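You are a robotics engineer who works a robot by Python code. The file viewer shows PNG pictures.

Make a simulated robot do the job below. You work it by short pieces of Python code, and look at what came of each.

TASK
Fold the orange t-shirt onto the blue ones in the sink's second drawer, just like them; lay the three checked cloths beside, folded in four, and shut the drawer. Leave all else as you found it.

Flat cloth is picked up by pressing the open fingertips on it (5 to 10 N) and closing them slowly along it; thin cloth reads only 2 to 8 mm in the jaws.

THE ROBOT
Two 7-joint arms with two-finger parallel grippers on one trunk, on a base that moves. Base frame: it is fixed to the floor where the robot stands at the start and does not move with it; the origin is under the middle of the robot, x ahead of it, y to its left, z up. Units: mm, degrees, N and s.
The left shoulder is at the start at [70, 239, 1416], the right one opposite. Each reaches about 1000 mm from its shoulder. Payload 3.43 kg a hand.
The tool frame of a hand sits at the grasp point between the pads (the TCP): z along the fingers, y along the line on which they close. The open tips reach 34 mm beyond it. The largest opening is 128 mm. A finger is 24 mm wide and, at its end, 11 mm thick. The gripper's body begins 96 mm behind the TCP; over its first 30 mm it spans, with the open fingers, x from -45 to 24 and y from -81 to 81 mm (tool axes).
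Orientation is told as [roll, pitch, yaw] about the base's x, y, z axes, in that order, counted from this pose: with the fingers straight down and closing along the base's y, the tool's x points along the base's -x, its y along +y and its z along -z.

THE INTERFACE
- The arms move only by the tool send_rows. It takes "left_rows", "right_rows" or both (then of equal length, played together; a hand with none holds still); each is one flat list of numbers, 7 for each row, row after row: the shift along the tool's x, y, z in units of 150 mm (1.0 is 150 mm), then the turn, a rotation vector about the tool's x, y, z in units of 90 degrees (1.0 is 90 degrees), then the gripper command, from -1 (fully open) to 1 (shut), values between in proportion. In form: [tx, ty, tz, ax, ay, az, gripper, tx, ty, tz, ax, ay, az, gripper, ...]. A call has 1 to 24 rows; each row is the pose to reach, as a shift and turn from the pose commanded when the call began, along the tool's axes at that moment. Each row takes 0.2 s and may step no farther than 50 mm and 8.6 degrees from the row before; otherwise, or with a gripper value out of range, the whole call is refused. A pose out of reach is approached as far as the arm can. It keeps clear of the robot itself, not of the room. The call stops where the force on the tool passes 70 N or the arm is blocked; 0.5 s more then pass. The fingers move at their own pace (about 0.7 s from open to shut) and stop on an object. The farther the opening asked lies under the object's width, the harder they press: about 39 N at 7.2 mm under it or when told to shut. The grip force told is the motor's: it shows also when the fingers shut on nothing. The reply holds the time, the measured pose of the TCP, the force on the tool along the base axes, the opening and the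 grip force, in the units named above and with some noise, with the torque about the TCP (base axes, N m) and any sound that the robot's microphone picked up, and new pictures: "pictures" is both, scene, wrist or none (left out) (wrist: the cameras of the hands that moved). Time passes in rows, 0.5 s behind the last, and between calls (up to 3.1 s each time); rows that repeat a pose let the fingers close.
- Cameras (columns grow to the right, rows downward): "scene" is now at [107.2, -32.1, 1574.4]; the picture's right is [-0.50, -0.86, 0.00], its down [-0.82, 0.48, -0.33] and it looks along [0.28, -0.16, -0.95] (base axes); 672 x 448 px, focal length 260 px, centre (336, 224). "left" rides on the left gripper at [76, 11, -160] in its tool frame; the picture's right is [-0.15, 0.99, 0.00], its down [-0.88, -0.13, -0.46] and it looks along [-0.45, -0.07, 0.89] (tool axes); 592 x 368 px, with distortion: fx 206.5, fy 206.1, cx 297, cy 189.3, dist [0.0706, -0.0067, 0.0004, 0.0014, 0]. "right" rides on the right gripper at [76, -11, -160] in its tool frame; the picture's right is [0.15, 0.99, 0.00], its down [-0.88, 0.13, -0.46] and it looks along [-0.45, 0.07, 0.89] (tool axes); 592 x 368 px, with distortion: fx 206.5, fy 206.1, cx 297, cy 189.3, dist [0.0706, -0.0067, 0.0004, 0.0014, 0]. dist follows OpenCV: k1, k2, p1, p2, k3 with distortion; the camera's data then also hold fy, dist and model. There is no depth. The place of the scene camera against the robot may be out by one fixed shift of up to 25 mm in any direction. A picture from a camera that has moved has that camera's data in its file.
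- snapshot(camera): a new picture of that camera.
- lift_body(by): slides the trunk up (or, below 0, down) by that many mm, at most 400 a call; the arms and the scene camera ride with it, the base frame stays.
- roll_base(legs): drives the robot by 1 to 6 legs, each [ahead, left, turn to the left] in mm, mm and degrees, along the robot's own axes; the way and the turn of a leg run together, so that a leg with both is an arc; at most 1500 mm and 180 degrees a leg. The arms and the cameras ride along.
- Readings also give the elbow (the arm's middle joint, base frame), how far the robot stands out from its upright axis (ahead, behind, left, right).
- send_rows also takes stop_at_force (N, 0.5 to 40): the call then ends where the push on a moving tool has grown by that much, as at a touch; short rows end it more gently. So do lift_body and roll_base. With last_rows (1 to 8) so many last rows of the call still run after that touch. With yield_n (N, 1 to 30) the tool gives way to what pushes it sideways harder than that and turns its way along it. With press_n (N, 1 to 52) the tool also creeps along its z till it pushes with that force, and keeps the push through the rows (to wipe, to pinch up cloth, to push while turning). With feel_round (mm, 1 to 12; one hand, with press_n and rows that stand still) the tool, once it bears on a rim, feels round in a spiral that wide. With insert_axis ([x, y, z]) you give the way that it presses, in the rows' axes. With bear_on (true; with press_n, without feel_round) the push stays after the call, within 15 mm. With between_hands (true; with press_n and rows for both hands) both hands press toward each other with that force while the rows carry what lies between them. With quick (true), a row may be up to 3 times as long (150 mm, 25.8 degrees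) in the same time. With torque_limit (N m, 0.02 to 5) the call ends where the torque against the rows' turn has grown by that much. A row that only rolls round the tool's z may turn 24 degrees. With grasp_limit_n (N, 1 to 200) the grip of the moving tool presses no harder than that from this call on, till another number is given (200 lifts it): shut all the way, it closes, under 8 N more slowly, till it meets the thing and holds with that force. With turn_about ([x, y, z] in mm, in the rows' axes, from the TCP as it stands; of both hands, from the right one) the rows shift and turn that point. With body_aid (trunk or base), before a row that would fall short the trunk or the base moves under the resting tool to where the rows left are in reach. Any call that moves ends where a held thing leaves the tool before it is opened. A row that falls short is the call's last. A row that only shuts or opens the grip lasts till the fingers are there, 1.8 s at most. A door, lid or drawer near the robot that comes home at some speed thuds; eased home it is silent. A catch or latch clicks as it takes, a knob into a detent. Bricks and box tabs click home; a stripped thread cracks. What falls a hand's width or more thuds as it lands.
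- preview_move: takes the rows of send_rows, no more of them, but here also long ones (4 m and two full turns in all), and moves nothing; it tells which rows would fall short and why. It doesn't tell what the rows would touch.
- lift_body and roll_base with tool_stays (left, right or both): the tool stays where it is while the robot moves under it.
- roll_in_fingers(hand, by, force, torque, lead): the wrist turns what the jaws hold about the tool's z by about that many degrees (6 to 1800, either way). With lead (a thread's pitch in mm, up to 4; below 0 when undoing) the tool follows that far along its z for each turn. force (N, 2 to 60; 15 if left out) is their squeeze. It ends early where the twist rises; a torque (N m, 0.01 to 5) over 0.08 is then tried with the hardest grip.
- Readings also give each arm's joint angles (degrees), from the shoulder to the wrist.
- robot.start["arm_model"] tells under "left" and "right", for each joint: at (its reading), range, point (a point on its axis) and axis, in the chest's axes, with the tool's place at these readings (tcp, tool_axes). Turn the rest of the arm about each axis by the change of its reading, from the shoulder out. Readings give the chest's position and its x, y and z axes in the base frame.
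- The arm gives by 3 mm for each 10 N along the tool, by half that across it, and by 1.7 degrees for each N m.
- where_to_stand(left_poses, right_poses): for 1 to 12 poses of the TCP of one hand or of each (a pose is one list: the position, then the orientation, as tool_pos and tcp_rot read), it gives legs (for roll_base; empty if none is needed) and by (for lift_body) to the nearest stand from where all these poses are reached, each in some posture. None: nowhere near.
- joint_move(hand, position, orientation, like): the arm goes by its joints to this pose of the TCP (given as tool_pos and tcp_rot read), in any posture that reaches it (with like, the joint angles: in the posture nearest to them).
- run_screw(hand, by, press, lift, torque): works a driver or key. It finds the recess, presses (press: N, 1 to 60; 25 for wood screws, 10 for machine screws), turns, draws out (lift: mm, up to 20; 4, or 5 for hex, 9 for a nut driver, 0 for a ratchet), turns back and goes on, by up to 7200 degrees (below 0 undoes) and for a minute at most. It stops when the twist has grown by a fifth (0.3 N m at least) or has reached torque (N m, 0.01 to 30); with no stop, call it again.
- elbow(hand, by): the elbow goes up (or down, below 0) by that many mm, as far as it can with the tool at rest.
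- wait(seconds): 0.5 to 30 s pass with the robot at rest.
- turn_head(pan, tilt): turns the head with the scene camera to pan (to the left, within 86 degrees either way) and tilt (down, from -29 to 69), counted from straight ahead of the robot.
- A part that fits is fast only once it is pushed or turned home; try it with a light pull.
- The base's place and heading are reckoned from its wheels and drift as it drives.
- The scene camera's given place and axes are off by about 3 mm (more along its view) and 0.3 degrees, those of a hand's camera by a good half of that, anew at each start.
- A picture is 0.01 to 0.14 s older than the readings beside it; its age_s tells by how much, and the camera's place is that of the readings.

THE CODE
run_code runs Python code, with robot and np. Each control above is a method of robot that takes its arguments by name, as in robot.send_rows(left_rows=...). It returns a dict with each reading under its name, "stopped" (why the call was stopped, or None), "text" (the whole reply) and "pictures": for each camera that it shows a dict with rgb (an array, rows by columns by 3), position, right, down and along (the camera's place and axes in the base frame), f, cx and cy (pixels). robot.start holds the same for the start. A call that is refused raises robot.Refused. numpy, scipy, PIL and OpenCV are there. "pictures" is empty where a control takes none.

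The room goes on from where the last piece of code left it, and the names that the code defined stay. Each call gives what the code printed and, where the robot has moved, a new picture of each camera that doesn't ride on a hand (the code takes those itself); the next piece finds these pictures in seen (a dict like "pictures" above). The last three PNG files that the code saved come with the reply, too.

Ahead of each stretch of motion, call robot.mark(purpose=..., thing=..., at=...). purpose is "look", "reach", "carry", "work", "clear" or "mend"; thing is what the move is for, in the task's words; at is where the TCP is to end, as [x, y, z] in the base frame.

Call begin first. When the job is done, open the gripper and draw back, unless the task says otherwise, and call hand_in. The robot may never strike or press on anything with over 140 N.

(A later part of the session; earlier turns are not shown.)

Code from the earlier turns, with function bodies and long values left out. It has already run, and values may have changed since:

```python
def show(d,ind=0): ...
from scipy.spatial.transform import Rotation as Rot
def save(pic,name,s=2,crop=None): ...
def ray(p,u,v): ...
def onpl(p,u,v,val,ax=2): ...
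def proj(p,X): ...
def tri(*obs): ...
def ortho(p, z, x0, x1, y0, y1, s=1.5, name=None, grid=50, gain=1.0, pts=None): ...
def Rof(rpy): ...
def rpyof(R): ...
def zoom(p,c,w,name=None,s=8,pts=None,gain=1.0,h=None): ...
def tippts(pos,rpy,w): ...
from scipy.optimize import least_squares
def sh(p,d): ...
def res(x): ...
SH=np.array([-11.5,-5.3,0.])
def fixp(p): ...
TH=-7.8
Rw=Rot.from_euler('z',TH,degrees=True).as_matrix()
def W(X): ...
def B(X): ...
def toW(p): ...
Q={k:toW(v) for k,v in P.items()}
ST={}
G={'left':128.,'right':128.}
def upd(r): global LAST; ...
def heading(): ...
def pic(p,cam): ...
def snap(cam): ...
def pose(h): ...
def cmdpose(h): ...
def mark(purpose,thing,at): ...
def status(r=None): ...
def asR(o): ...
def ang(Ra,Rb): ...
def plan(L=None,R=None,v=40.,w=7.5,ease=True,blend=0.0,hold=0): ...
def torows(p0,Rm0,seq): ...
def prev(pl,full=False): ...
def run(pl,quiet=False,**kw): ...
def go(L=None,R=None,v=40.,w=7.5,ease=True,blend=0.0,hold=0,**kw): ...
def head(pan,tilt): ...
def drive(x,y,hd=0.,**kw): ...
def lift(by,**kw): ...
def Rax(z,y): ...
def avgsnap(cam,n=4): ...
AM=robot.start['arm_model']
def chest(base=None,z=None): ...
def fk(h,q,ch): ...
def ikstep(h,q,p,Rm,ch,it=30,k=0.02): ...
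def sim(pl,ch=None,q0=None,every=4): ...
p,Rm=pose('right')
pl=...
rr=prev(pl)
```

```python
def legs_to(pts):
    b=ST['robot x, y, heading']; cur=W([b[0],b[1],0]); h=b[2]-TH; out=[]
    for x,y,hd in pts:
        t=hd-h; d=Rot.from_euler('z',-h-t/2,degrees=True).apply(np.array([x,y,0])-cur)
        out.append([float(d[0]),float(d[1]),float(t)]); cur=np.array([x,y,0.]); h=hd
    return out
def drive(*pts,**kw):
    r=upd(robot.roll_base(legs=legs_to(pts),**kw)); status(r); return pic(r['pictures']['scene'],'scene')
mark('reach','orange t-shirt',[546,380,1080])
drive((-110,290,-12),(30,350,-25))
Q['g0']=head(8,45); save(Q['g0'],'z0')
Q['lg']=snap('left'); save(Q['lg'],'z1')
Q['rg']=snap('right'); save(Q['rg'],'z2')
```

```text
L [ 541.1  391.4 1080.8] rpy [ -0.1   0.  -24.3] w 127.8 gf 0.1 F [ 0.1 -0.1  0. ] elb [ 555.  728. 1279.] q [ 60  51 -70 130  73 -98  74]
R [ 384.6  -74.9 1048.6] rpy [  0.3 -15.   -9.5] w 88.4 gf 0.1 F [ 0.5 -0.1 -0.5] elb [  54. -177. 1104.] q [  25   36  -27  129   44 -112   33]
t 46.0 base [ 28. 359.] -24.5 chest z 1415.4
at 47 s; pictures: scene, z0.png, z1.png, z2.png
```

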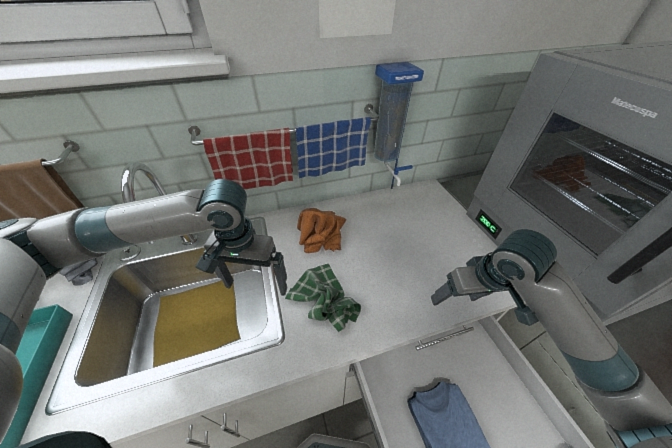

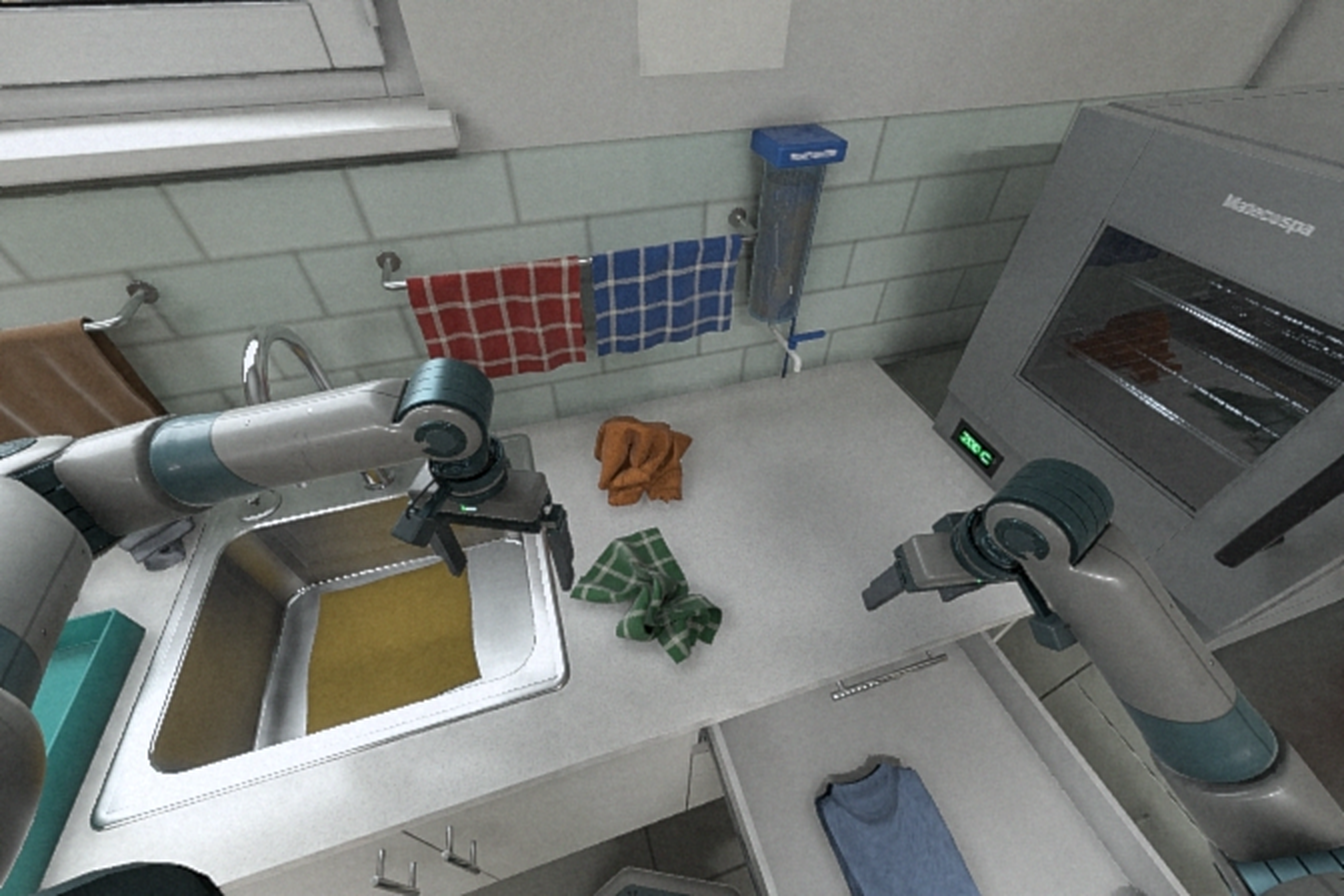

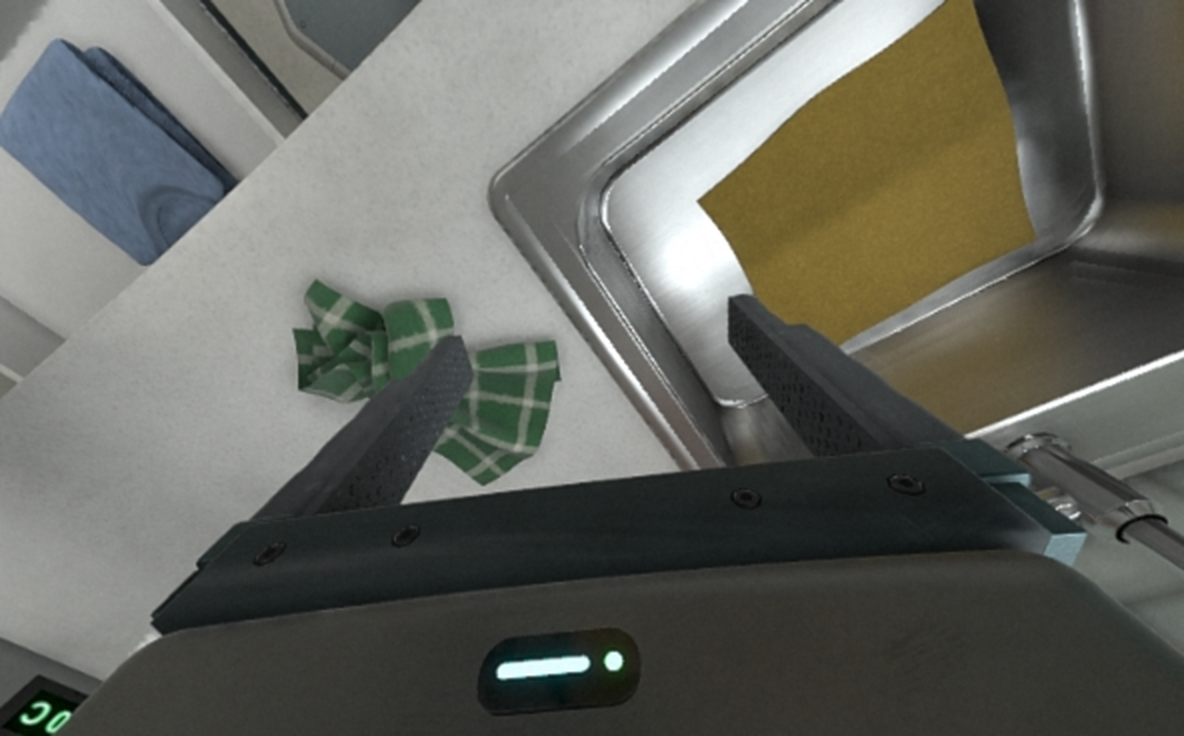

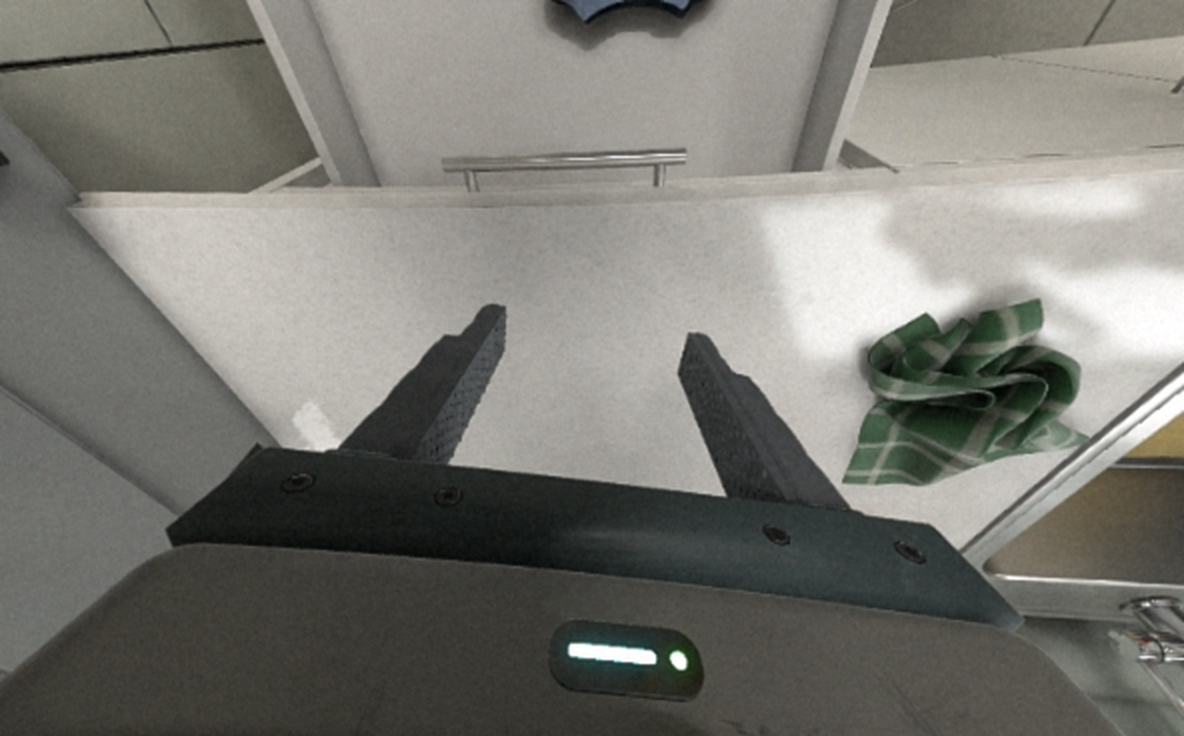

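```python
for nm,a,b,c in [('A',(555,340),(1090,438),(571,597)),('B',(316,279),(1040,298),(677,663)),('C',(293,328),(927,313),(710,643)),('D',(483,485),(843,482),(657,528))]:
    X,e=tri((Q['lg'],a[0]/2-.25,a[1]/2-.25),(Q['rg'],b[0]/2-.25,b[1]/2-.25)); print(nm,X,e,(proj(Q['g0'],X)-np.array(c)/2+.25).round(1))
print('edge r',[onpl(Q['rg'],u/2,v/2,910).round() for u,v in [(75,208),(500,207),(1000,184)]])
print('edge l',[onpl(Q['lg'],u/2,v/2,910).round() for u,v in [(0,398),(200,218),(418,0)]])
print('edge s',[onpl(Q['g0'],u/2,v/2,910).round() for u,v in [(700,722),(1000,626),(400,818)]])
print('wall s',[onpl(Q['g0'],u/2,v/2,910).round() for u,v in [(873,361),(560,418)]])
Q['g1']=avgsnap('scene',6)
zoom(Q['g1'],(322,232),70,'z0',s=13,gain=1.5)
ortho(Q['g1'],910,300,1000,-450,450,s=1.3,name='z1')
```

```text
A [567.6 336.  920.8] [array([-0., -0.]), array([-0.,  0.])] [ 2.2 -0.3]
B [430.8 213.1 920.1] [array([-0.2, -0.5]), array([-0.5,  0.5])] [ 3.4 -0.2]
C [447.2 159.1 910.7] [array([-0.1, -0.3]), array([-0.2,  0.3])] [ 3.8 -0. ]
D [660.7 179.6 910.1] [array([ 0. , -0.4]), array([-0.1,  0.4])] [ 2.4 -0.9]
edge r [array([ 371., -408.,  910.]), array([ 366., -140.,  910.]), array([361., 155., 910.])]
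edge l [array([367., -88., 910.]), array([360., 174., 910.]), array([354., 389., 910.])]
edge s [array([357., 214., 910.]), array([ 357., -234.,  910.]), array([358., 566., 910.])]
wall s [array([ 968., -407.,  910.]), array([975., 304., 910.])]
at 47 s; pictures: z0.png, z1.png
```

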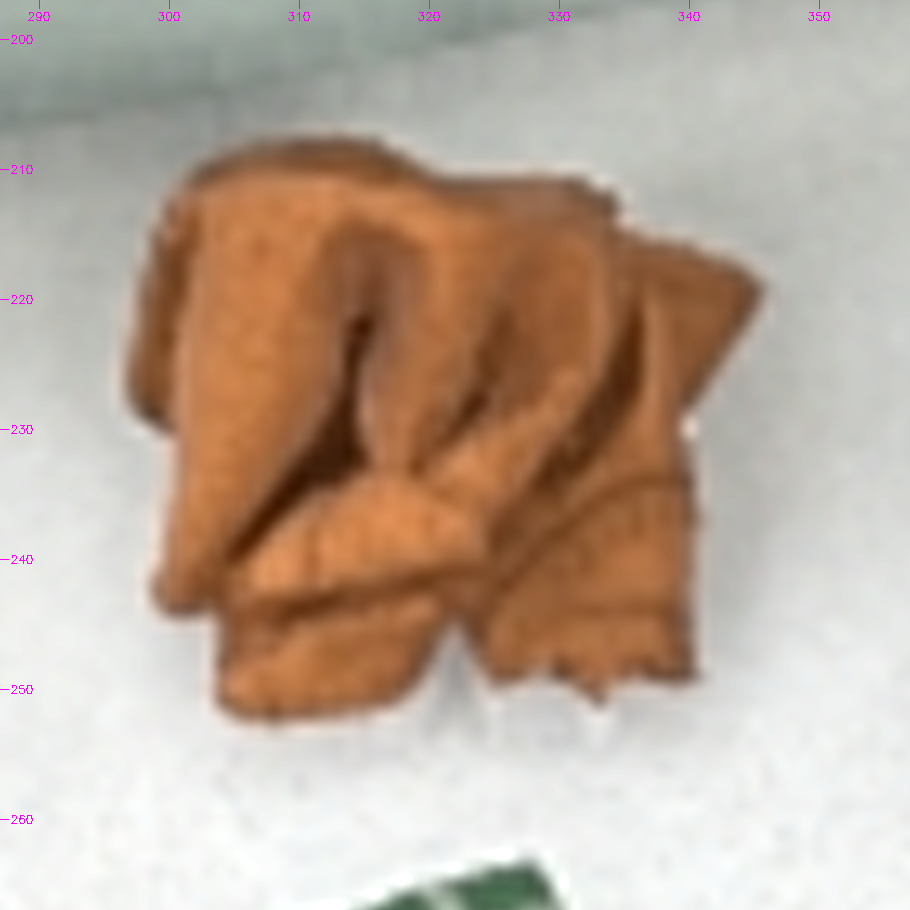

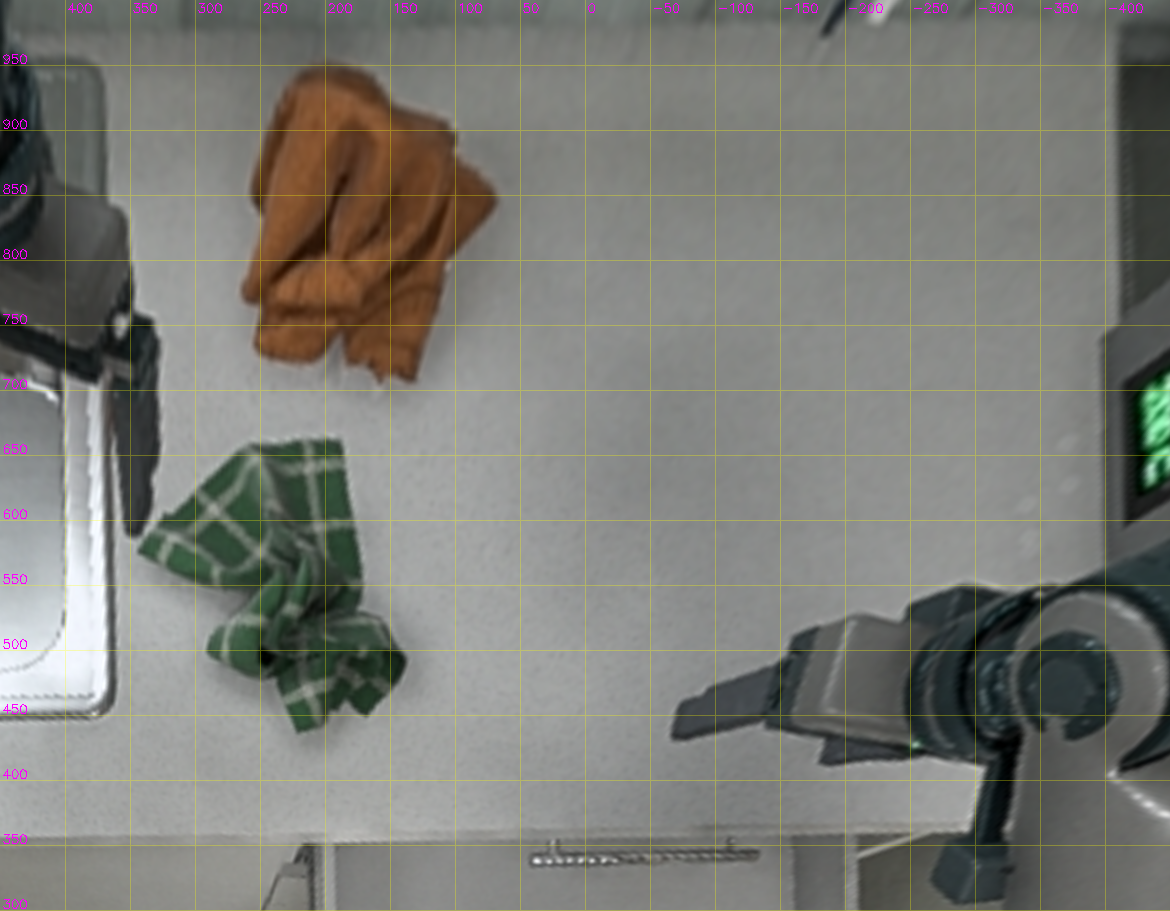

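```python
pts3=[[567.6,336,920.8],[430.8,213.1,920.1],[447.2,159.1,910.7],[660.7,179.6,910.1]]
uvs=np.array([(571,597),(677,663),(710,643),(657,528)])/2-.25
def res(d):
    q=sh(Q['g0'],d); o=list((proj(q,np.array(pts3))-uvs).ravel())
    for a,b in [((686,156),(832,696)),((443,164),(945,656))]:
        o+=list(np.ravel(tri((Q['rg'],a[0]/2-.25,a[1]/2-.25),(q,b[0]/2-.25,b[1]/2-.25))[1]))
    return np.r_[o,d[2]/10]
s=least_squares(res,np.zeros(3),diff_step=None,x_scale=5,jac='3-point',method='trf'); 
best=min(((np.sum(res(np.array([a,b,c],float))**2),a,b,c) for a in range(-8,9,2) for b in range(-14,3,2) for c in (-8,-4,0,4,8)))
print(best,res(np.array(best[1:],float)).round(1))
print('total shift in W',W(Rot.from_euler('z',heading(),degrees=True).apply(SH))+best[1:],' base',Rot.from_euler('z',heading(),degrees=True).apply(SH)+B(best[1:]))
q=sh(Q['g0'],np.array(best[1:],float))
for a,b in [((686,156),(832,696)),((443,164),(945,656))]: print(tri((Q['rg'],a[0]/2-.25,a[1]/2-.25),(q,b[0]/2-.25,b[1]/2-.25)))
```

```text
(np.float64(1.5774777910382478), -4, -8, 4) [-0.5 -0.1  0.1 -0.2  0.5  0.1 -0.3 -0.6  0.  -0.4 -0.1 -0.2 -0.1 -0.4
 -0.1 -0.2  0.4]
total shift in W [-16.6624288   -8.05382245   4.        ]  base [-17.60129448  -5.71795613   4.        ]
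(array([364.4,  -8.7, 803.5]), [array([ 0. , -0.4]), array([-0.1, -0.2])])
(array([ 369. , -210.7,  800.5]), [array([-0.1, -0.4]), array([-0.1, -0.2])])
at 47 s; pictures: none, as the robot has not moved
```

```python
SH=np.array([-17.,-5.7,3.5])
def pic(p,cam):
    if cam=='scene': p=sh(p,SH)
    return toW(p)
ZT=910.
def wview(cam,name,c=None,half=110,z=None,s=4,gain=1.3,n=2,pts=None,grid=20):
    p=avgsnap(cam,n)
    if c is None: c=pose(cam)[0]
    ortho(p,z or ZT+2,c[0]-half,c[0]+half,c[1]-half,c[1]+half,s=s,name=name,grid=grid,gain=gain,pts=pts); return p
pl=plan(R=[([600,170,1030],[0,-5,0],32),([640,207,985],[0,0,0],32)],blend=1)
sim(pl,every=0); rr=prev(pl)
mark('reach','green checked cloth',[640,207,944]); run(pl)
Q['r1']=wview('right','z0'); save(Q['r1'],'z1')
```

```text
r 10 [640. 207. 985.] err 0 0 elb [ 338.   66. 1163.] sw 682 [  50  -10  -51   65   33 -104   28]
every row is in reach
  > right joints allow a turn about the tool's z of: [150.0, -210.0]
L [ 541.9  391.5 1080.3] rpy [ -0.1   0.  -24.4] w 127.8 gf 0.1 F [ 0.1 -0.1 -0.5] elb [ 555.  727. 1279.] q [ 60  51 -70 130  73 -98  74]
R [639.4 207.5 985.1] rpy [-0.1 -0.1 -0. ] w 32.3 gf 0.1 F [-0.  -0.5  0.3] elb [ 356.   15. 1209.] q [ 60  -4 -70  67  53 -96  39]
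t 50.0 base [ 28. 359.] -24.5 chest z 1415.0
at 50 s; pictures: scene, z0.png, z1.png
```

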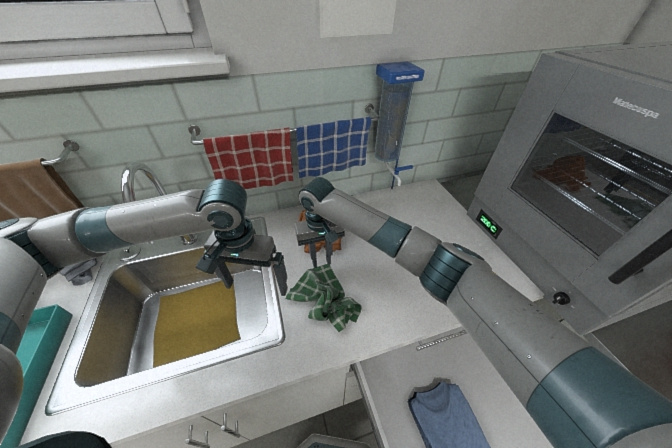

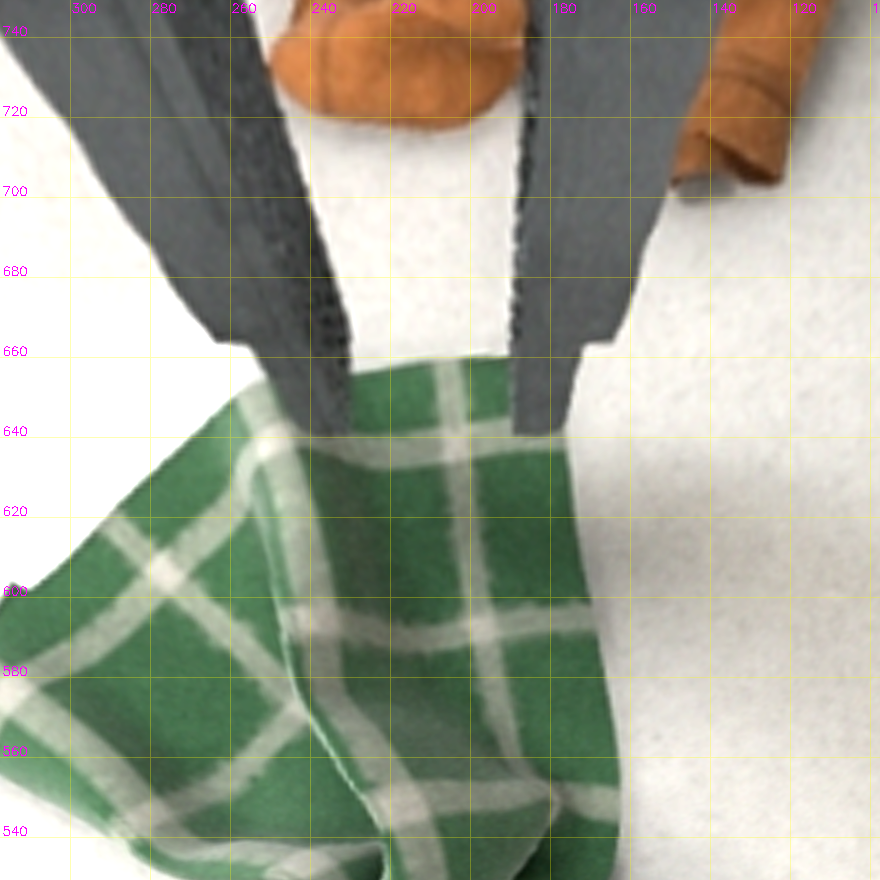

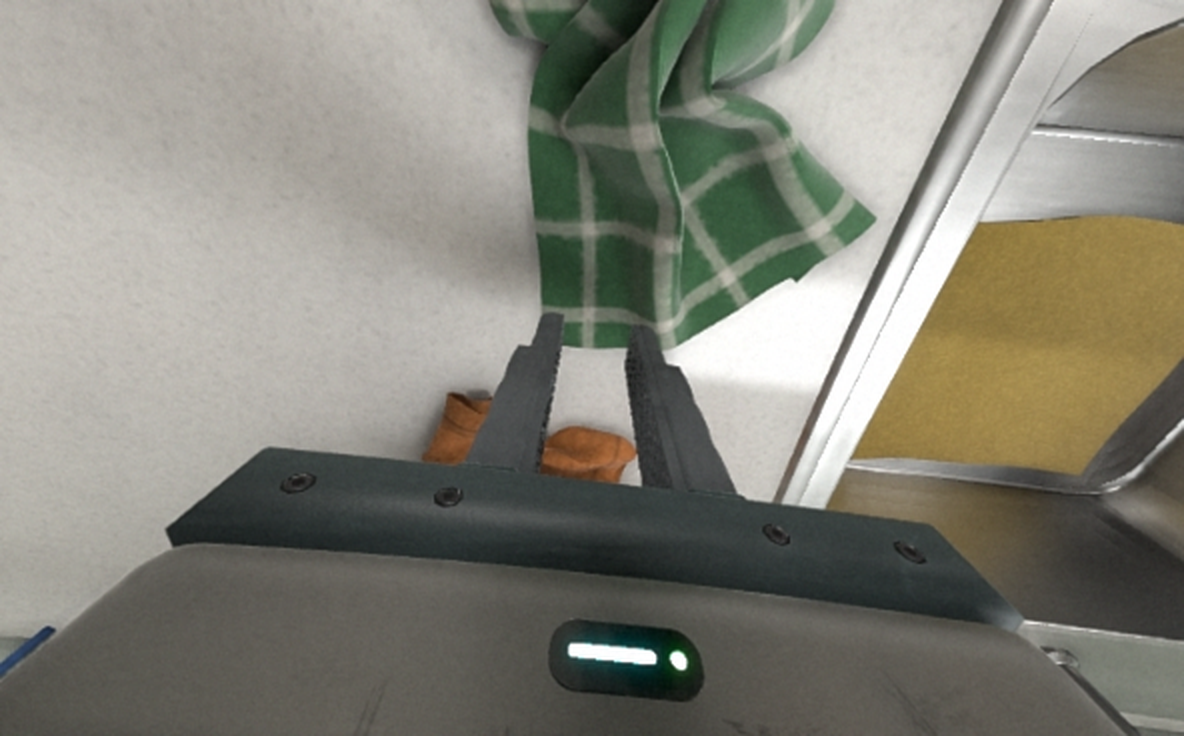

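```python
def pinch(hs,n=7,pre=4,step=5.,post=3,**kw):
    if isinstance(hs,str): hs=[hs]
    k=int(np.ceil(max(G[h] for h in hs)/step)); pl={}
    for h in hs:
        p,Rm=cmdpose(h); w=G[h]
        pl[h]=[(p,Rm,w)]*pre+[(p,Rm,max(0,w*(1-(i+1)/k))) for i in range(k)]+[(p,Rm,0.)]*post
    return run(pl,press_n=n,**kw)
go(R=[([641,206,951],)],v=25,quiet=True)
p,Rm=cmdpose('right'); run({'right':[(p,Rm,32)]*5},press_n=7)
Q['r2']=snap('right'); zoom(Q['r2'],(300,150),160,'z0',s=5)
```

```text
> right joints allow a turn about the tool's z of: [150.0, -210.0]
L [ 541.8  392.  1080.1] rpy [ -0.1   0.  -24.3] w 127.8 gf 0.1 F [-0.3  0.3 -0.7] elb [ 555.  728. 1279.] q [ 60  51 -70 130  73 -98  74]
R [641.4 206.1 946. ] rpy [-0.1 -0.4 -0. ] w 32.3 gf 0.1 F [-0.4 -0.9  8.7] elb [ 351.   25. 1195.] q [ 57  -5 -71  62  51 -91  37]
t 53.0 base [ 28. 359.] -24.5 chest z 1415.2
at 53 s; pictures: scene, z0.png
```

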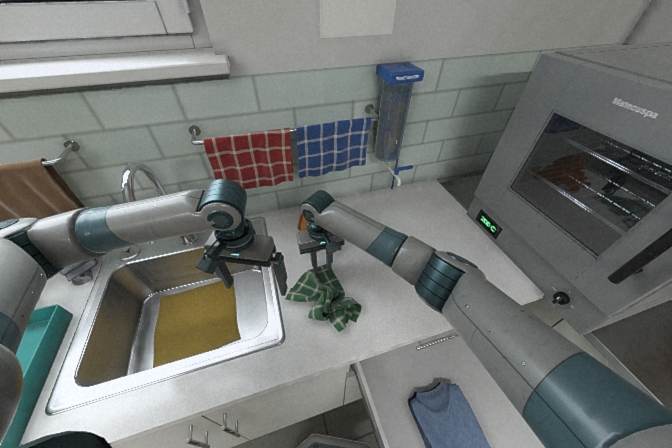

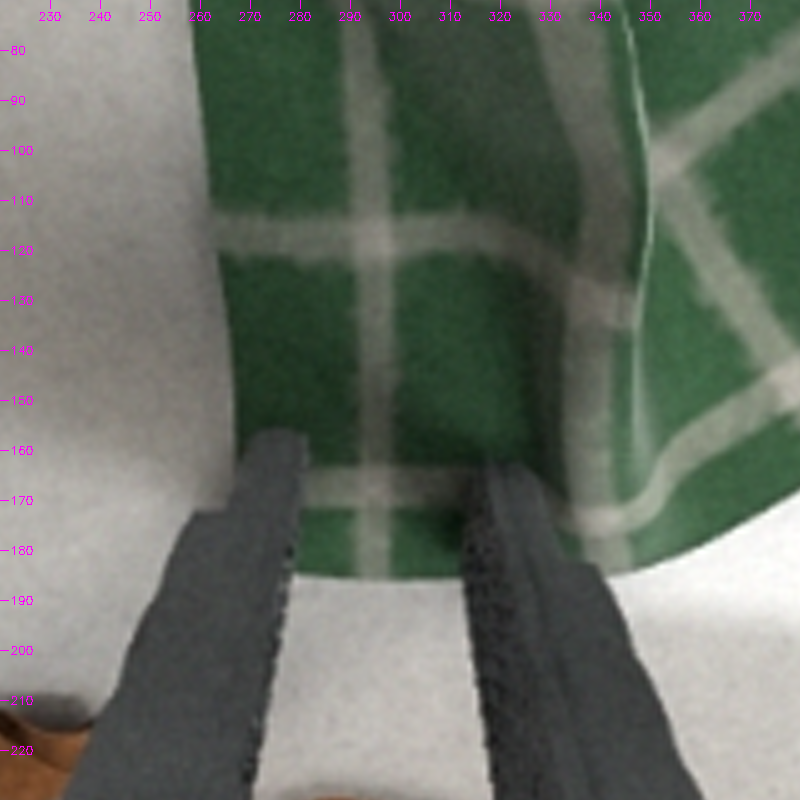

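```python
pinch('right',pre=1,step=4.5)
Q['r3']=snap('right'); zoom(Q['r3'],(300,150),160,'z0',s=5)
Q['l3']=snap('left'); zoom(Q['l3'],proj(Q['l3'],np.array([640,206,920.])),100,'z1',s=7)
```

```text
> right joints allow a turn about the tool's z of: [150.0, -210.0]
L [ 542.   392.1 1080.2] rpy [ -0.1   0.  -24.3] w 127.8 gf 0.0 F [ 0.1  0.4 -0.6] elb [ 555.  728. 1279.] q [ 60  51 -70 130  73 -98  74]
R [641.6 206.7 946. ] rpy [-0.1 -0.4 -0. ] w 1.4 gf 39.2 F [0.4 0.1 6.8] elb [ 351.   26. 1194.] q [ 57  -5 -71  62  51 -91  37]
t 57.2 base [ 28. 359.] -24.5 chest z 1415.0
at 57 s; pictures: scene, z0.png, z1.png
```

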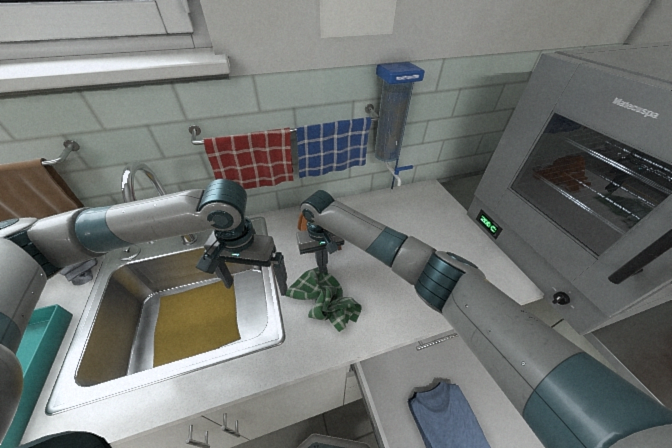

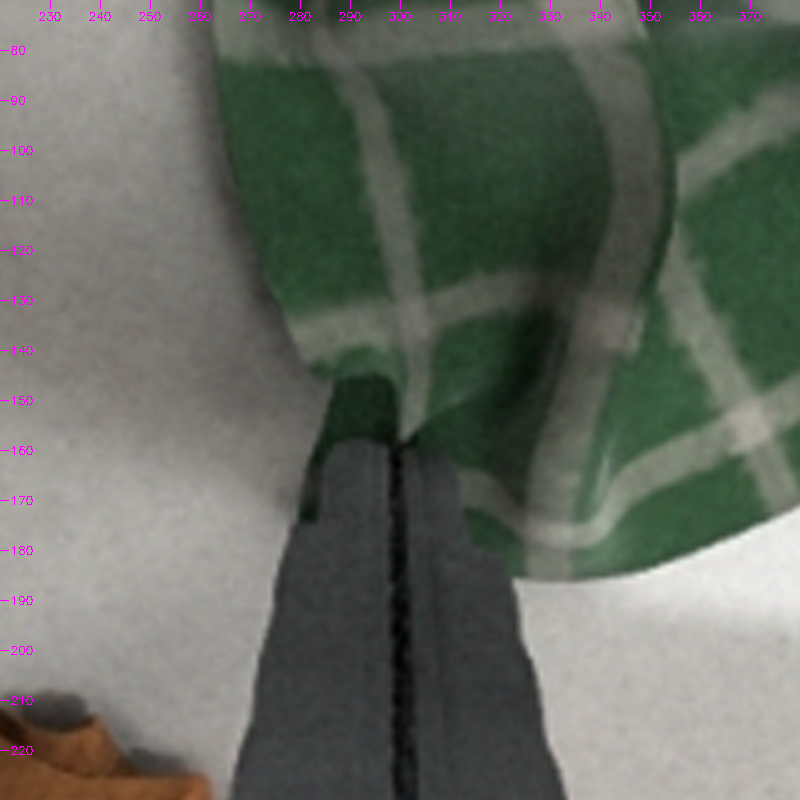

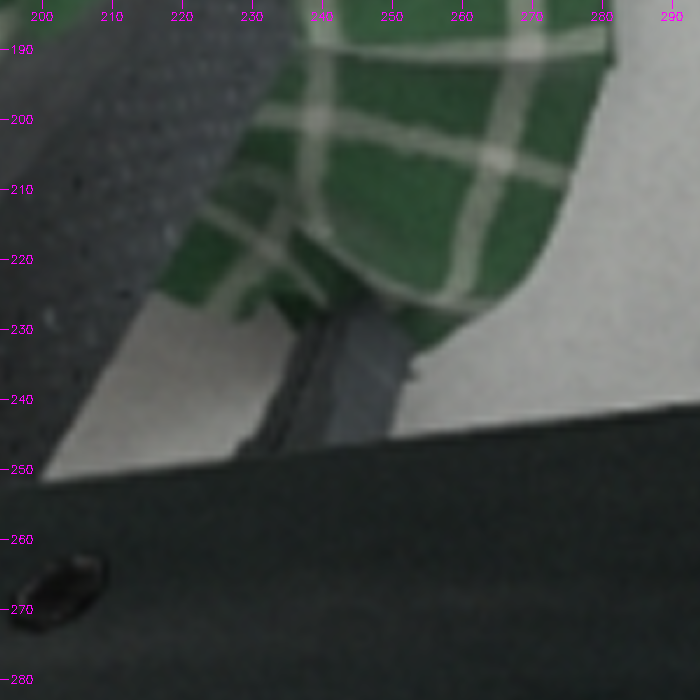

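```python
pl=plan(R=[([620,195,1050],[0,-10,0]),([560,100,1300],[0,-50,-10]),([500,-150,1340],[0,-60,-25])],blend=1.5,v=35)
sim(pl,every=5); rr=prev(pl)
if 'every row' in rr['text']:
    mark('carry','green checked cloth',[500,-150,1340]); run(pl)
    Q['h0']=snap('scene'); save(Q['h0'],'z0'); Q['l4']=snap('left'); save(Q['l4'],'z1')
```

```text
r 0 [638. 205. 960.] err 0 0 elb [ 350.   16. 1195.] sw 678 [ 57  -4 -71  66  51 -92  38]
r 5 [ 603.  168. 1121.] err 0 0 elb [ 327.  -80. 1226.] sw 532 [  62    9  -67  103   46 -102   56]
r 10 [ 566.  107. 1271.] err 0 0 elb [ 304. -152. 1282.] sw 405 [  69   19  -62  128   37 -107   67]
r 15 [ 527.  -36. 1322.] err 0 0 elb [ 206. -240. 1296.] sw 362 [  67   37  -54  135   35 -103   65]
r 19 [ 500. -150. 1340.] err 0 0 elb [ 110. -283. 1303.] sw 369 [ 63  50 -46 134  34 -94  61]
every row is in reach
  > right joints allow a turn about the tool's z of: [160.0, -280.0]
L [ 541.8  390.9 1080.4] rpy [ -0.1   0.  -24.3] w 127.8 gf 0.0 F [-0.9  0.2  0.1] elb [ 555.  728. 1279.] q [ 60  51 -70 130  73 -98  74]
R [ 501.5 -150.7 1338.7] rpy [ -0.6 -59.8 -24.6] w 1.4 gf 39.1 F [ 2.2 -0.2  1.1] elb [ 103. -296. 1335.] q [ 70  53 -55 134  35 -92  66]
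t 62.7 base [ 28. 359.] -24.5 chest z 1414.6
at 64 s; pictures: scene, z0.png, z1.png
```

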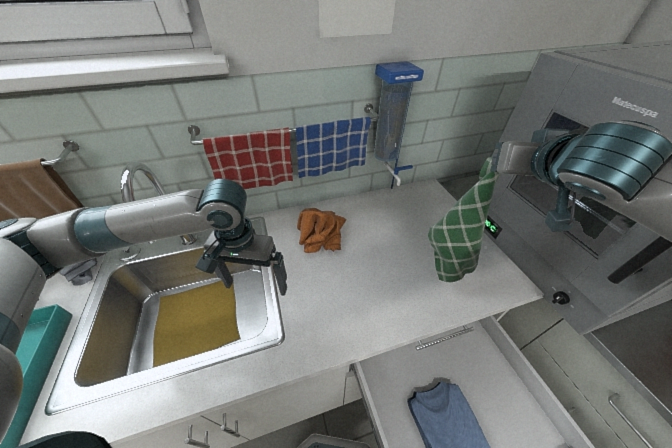

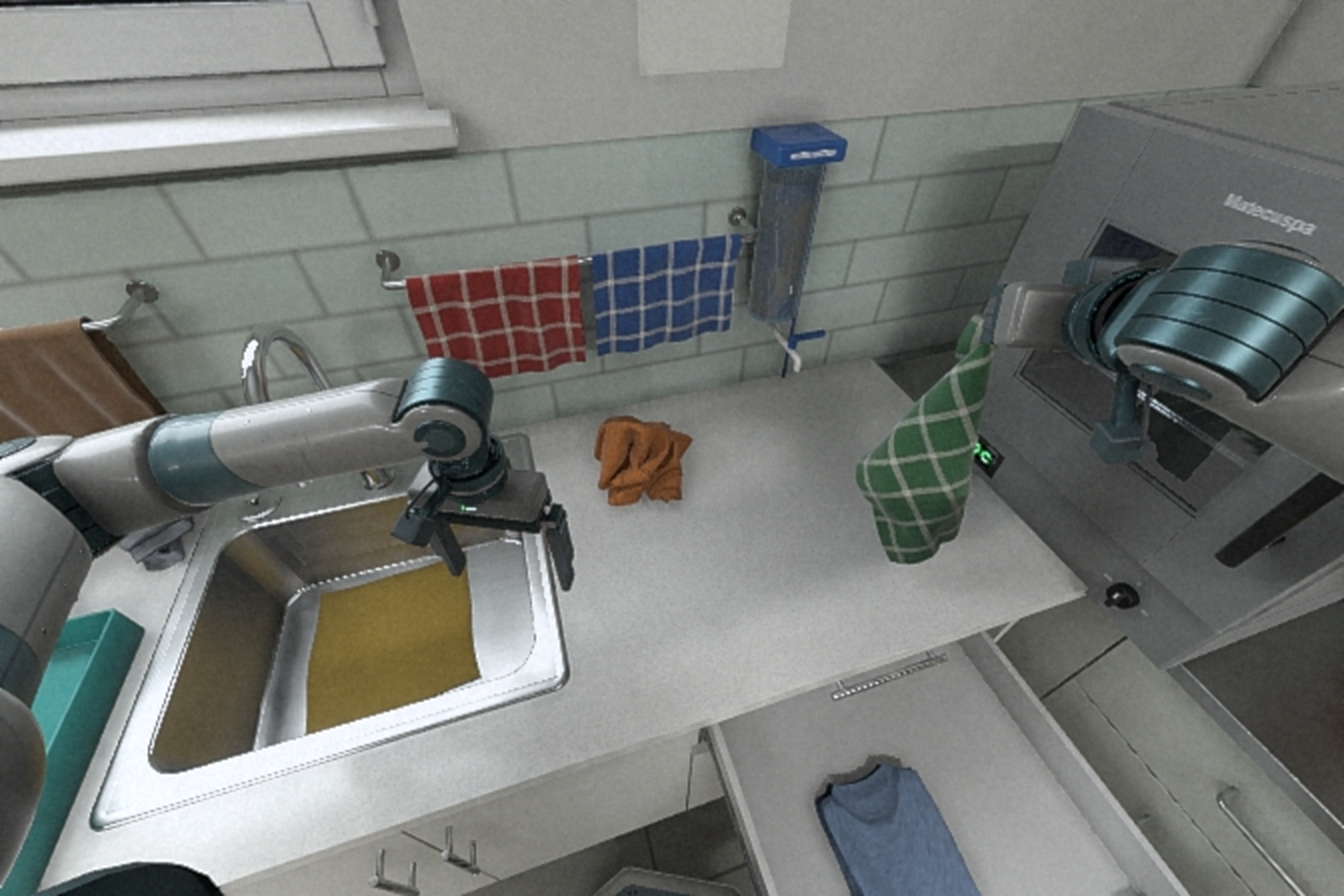

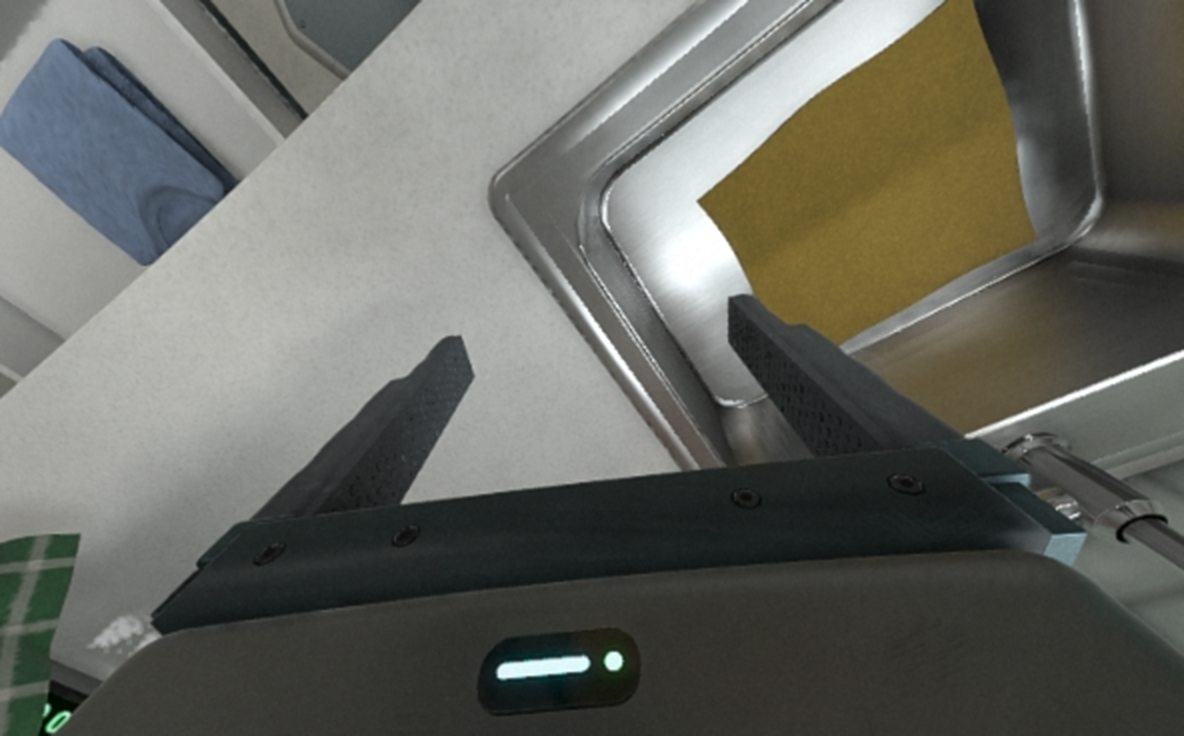

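```python
Q['r4']=snap('right'); save(Q['r4'],'z0'); Q['h1']=avgsnap('scene'); zoom(Q['h1'],(470,220),150,'z1',s=6,gain=1.3)
```

```text
at 67 s; pictures: z0.png, z1.png
```

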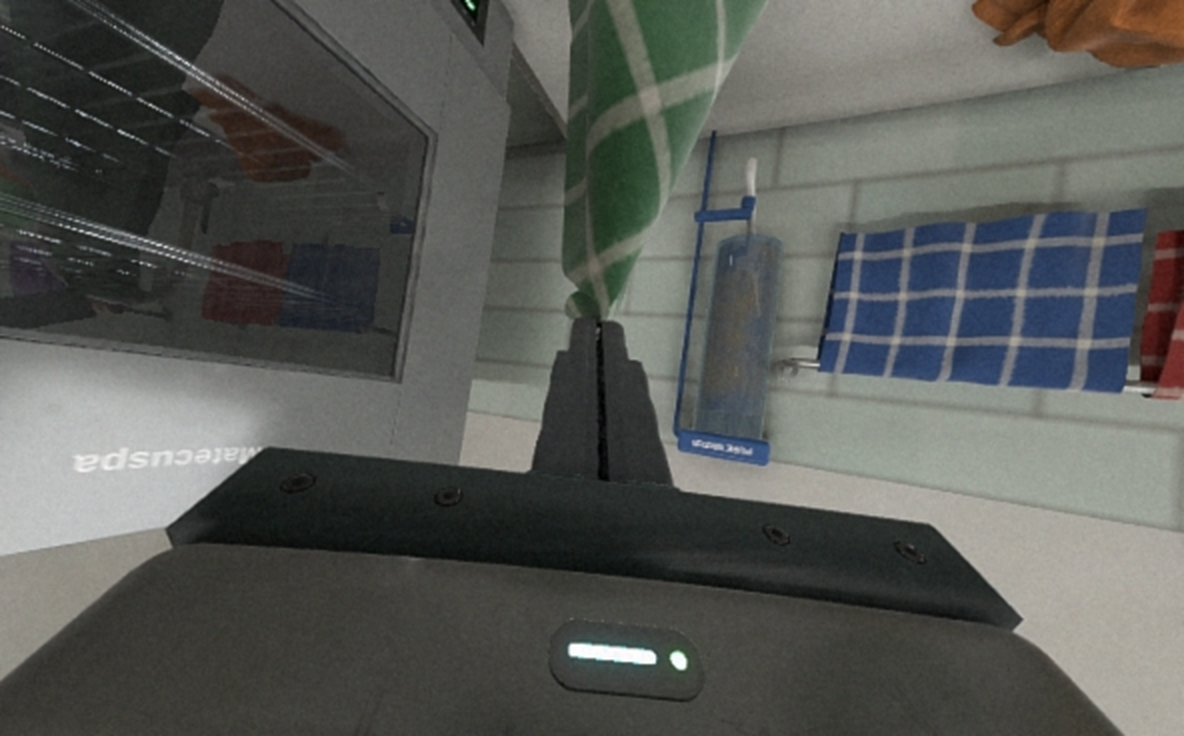

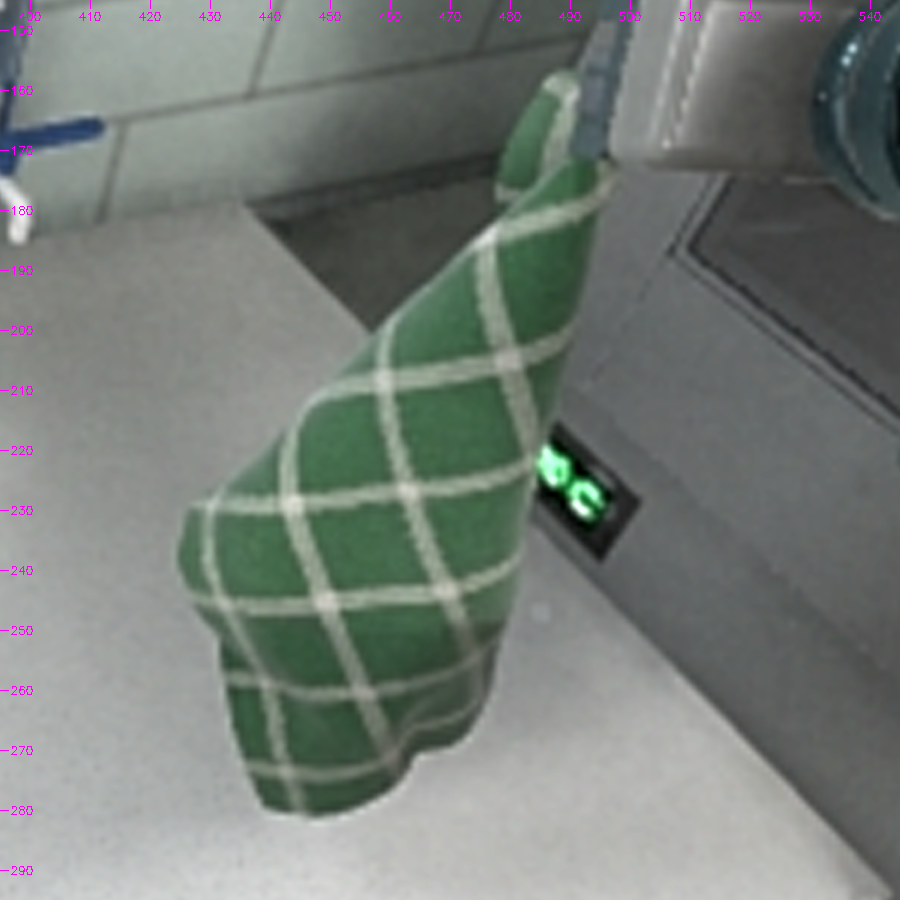

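```python
pl=plan(R=[([690,-235,1330],[0,-60,-20]),([690,-240,1265],[0,-58,-20]),([560,-240,1110],[0,-40,-20]),([410,-240,958],[0,-20,-20])],blend=0.8,v=30)
sim(pl,every=3); rr=prev(pl)
```

```text
r 0 [ 515. -157. 1338.] err 1 0 elb [ 107. -294. 1333.] sw 385 [ 69  52 -56 131  35 -89  64]
r 3 [ 597. -193. 1334.] err 0 0 elb [ 141. -282. 1329.] sw 474 [ 71  48 -57 115  35 -78  55]
r 6 [ 677. -229. 1328.] err 0 0 elb [ 185. -263. 1331.] sw 562 [ 73  41 -58  97  37 -67  46]
r 9 [ 681. -240. 1256.] err 1 0 elb [ 178. -259. 1303.] sw 577 [ 68  41 -60  93  36 -62  45]
r 12 [ 625. -240. 1187.] err 0 0 elb [ 137. -272. 1287.] sw 552 [ 63  46 -61  99  40 -65  46]
r 15 [ 567. -240. 1118.] err 0 0 elb [  97. -280. 1274.] sw 535 [ 58  51 -63 102  43 -65  46]
r 18 [ 505. -240. 1054.] err 0 0 elb [  59. -285. 1267.] sw 524 [ 53  55 -65 105  47 -65  46]
r 21 [ 442. -240.  990.] err 0 0 elb [  27. -287. 1261.] sw 523 [ 49  59 -67 105  50 -64  44]
r 23 [ 410. -240.  958.] err 0 0 elb [  14. -287. 1258.] sw 526 [ 46  60 -68 104  52 -64  43]
every row is in reach
at 67 s; pictures: scene
```

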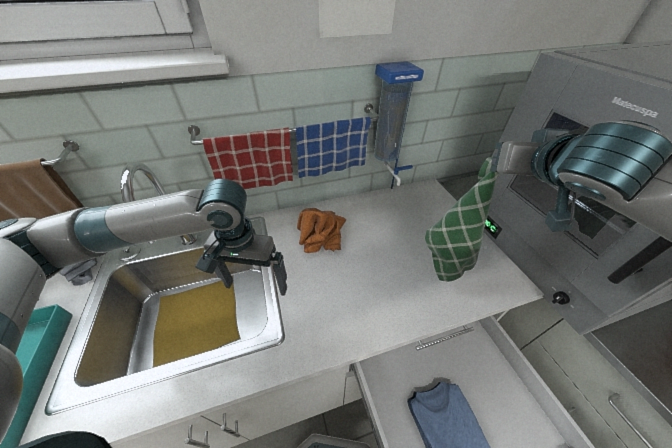

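```python
mark('carry','green checked cloth',[410,-240,958]); run(pl)
Q['r5']=snap('right'); save(Q['r5'],'z0')
```

```text
> right joints allow a turn about the tool's z of: [220.0, -230.0]
L [ 541.6  390.6 1080.5] rpy [  0.    0.  -24.3] w 127.8 gf 0.0 F [-0.4  0.4 -0.3] elb [ 555.  728. 1279.] q [ 60  51 -70 130  73 -98  74]
R [ 410.3 -238.8  957.6] rpy [  0.4 -19.9 -19.8] w 1.4 gf 39.2 F [1.2 0.1 0.9] elb [  10. -287. 1257.] q [ 46  60 -68 105  52 -64  42]
t 72.0 base [ 28. 359.] -24.5 chest z 1415.3
at 72 s; pictures: scene, z0.png
```

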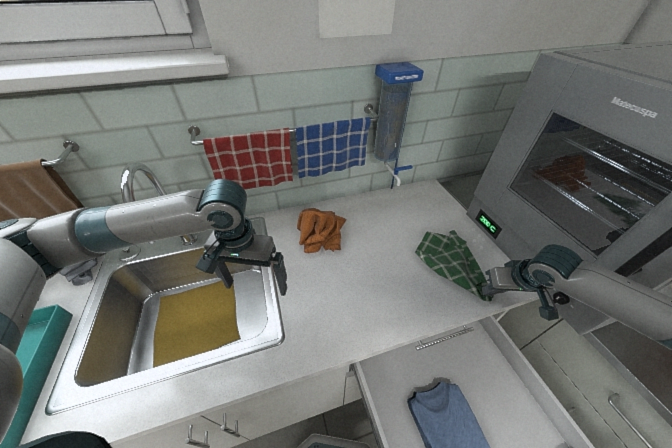

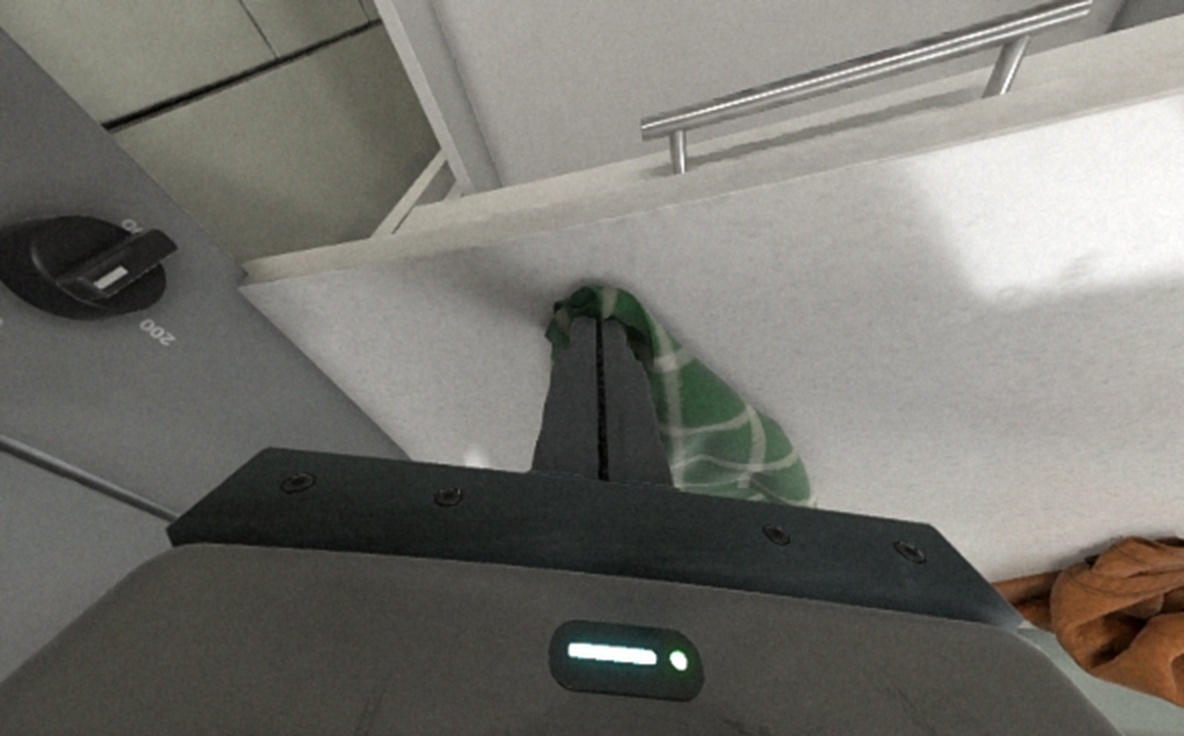

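```python
mark('clear','green checked cloth',[420,-230,1010])
go(R=[(None,None,36),([415,-235,1010],None,40)],quiet=True)
mark('reach','orange t-shirt',[720,140,950])
pl=plan(R=[([560,-40,1060],[0,-25,-5],44),([735,140,1050],[0,-28,5],44)],blend=1); sim(pl,every=0); run(pl)
Q['r6']=avgsnap('right',3); zoom(Q['r6'],(310,150),300,'z0',s=4,gain=1.4,h=240)
Q['i0']=avgsnap('scene',3); ortho(Q['i0'],912,340,980,-420,360,s=1.3,name='z1')
```

```text
r 13 [ 735.  140. 1050.] err 0 0 elb [ 347.  -62. 1244.] sw 650 [ 65   6 -74  75  46 -72  37]
  > right joints allow a turn about the tool's z of: [170.0, -230.0]
L [ 541.9  391.5 1080.3] rpy [ -0.1   0.  -24.4] w 127.8 gf 0.1 F [-0.  -0.5 -0.6] elb [ 555.  728. 1279.] q [ 60  51 -70 130  73 -98  74]
R [ 735.7  140.6 1049.6] rpy [ -0.4 -28.    4.9] w 41.8 gf 0.0 F [ 0.6 -0.6  0.3] elb [ 345.  -62. 1243.] q [ 65   6 -74  76  45 -73  37]
t 81.7 base [ 28. 359.] -24.5 chest z 1416.0
at 82 s; pictures: scene, z0.png, z1.png
```

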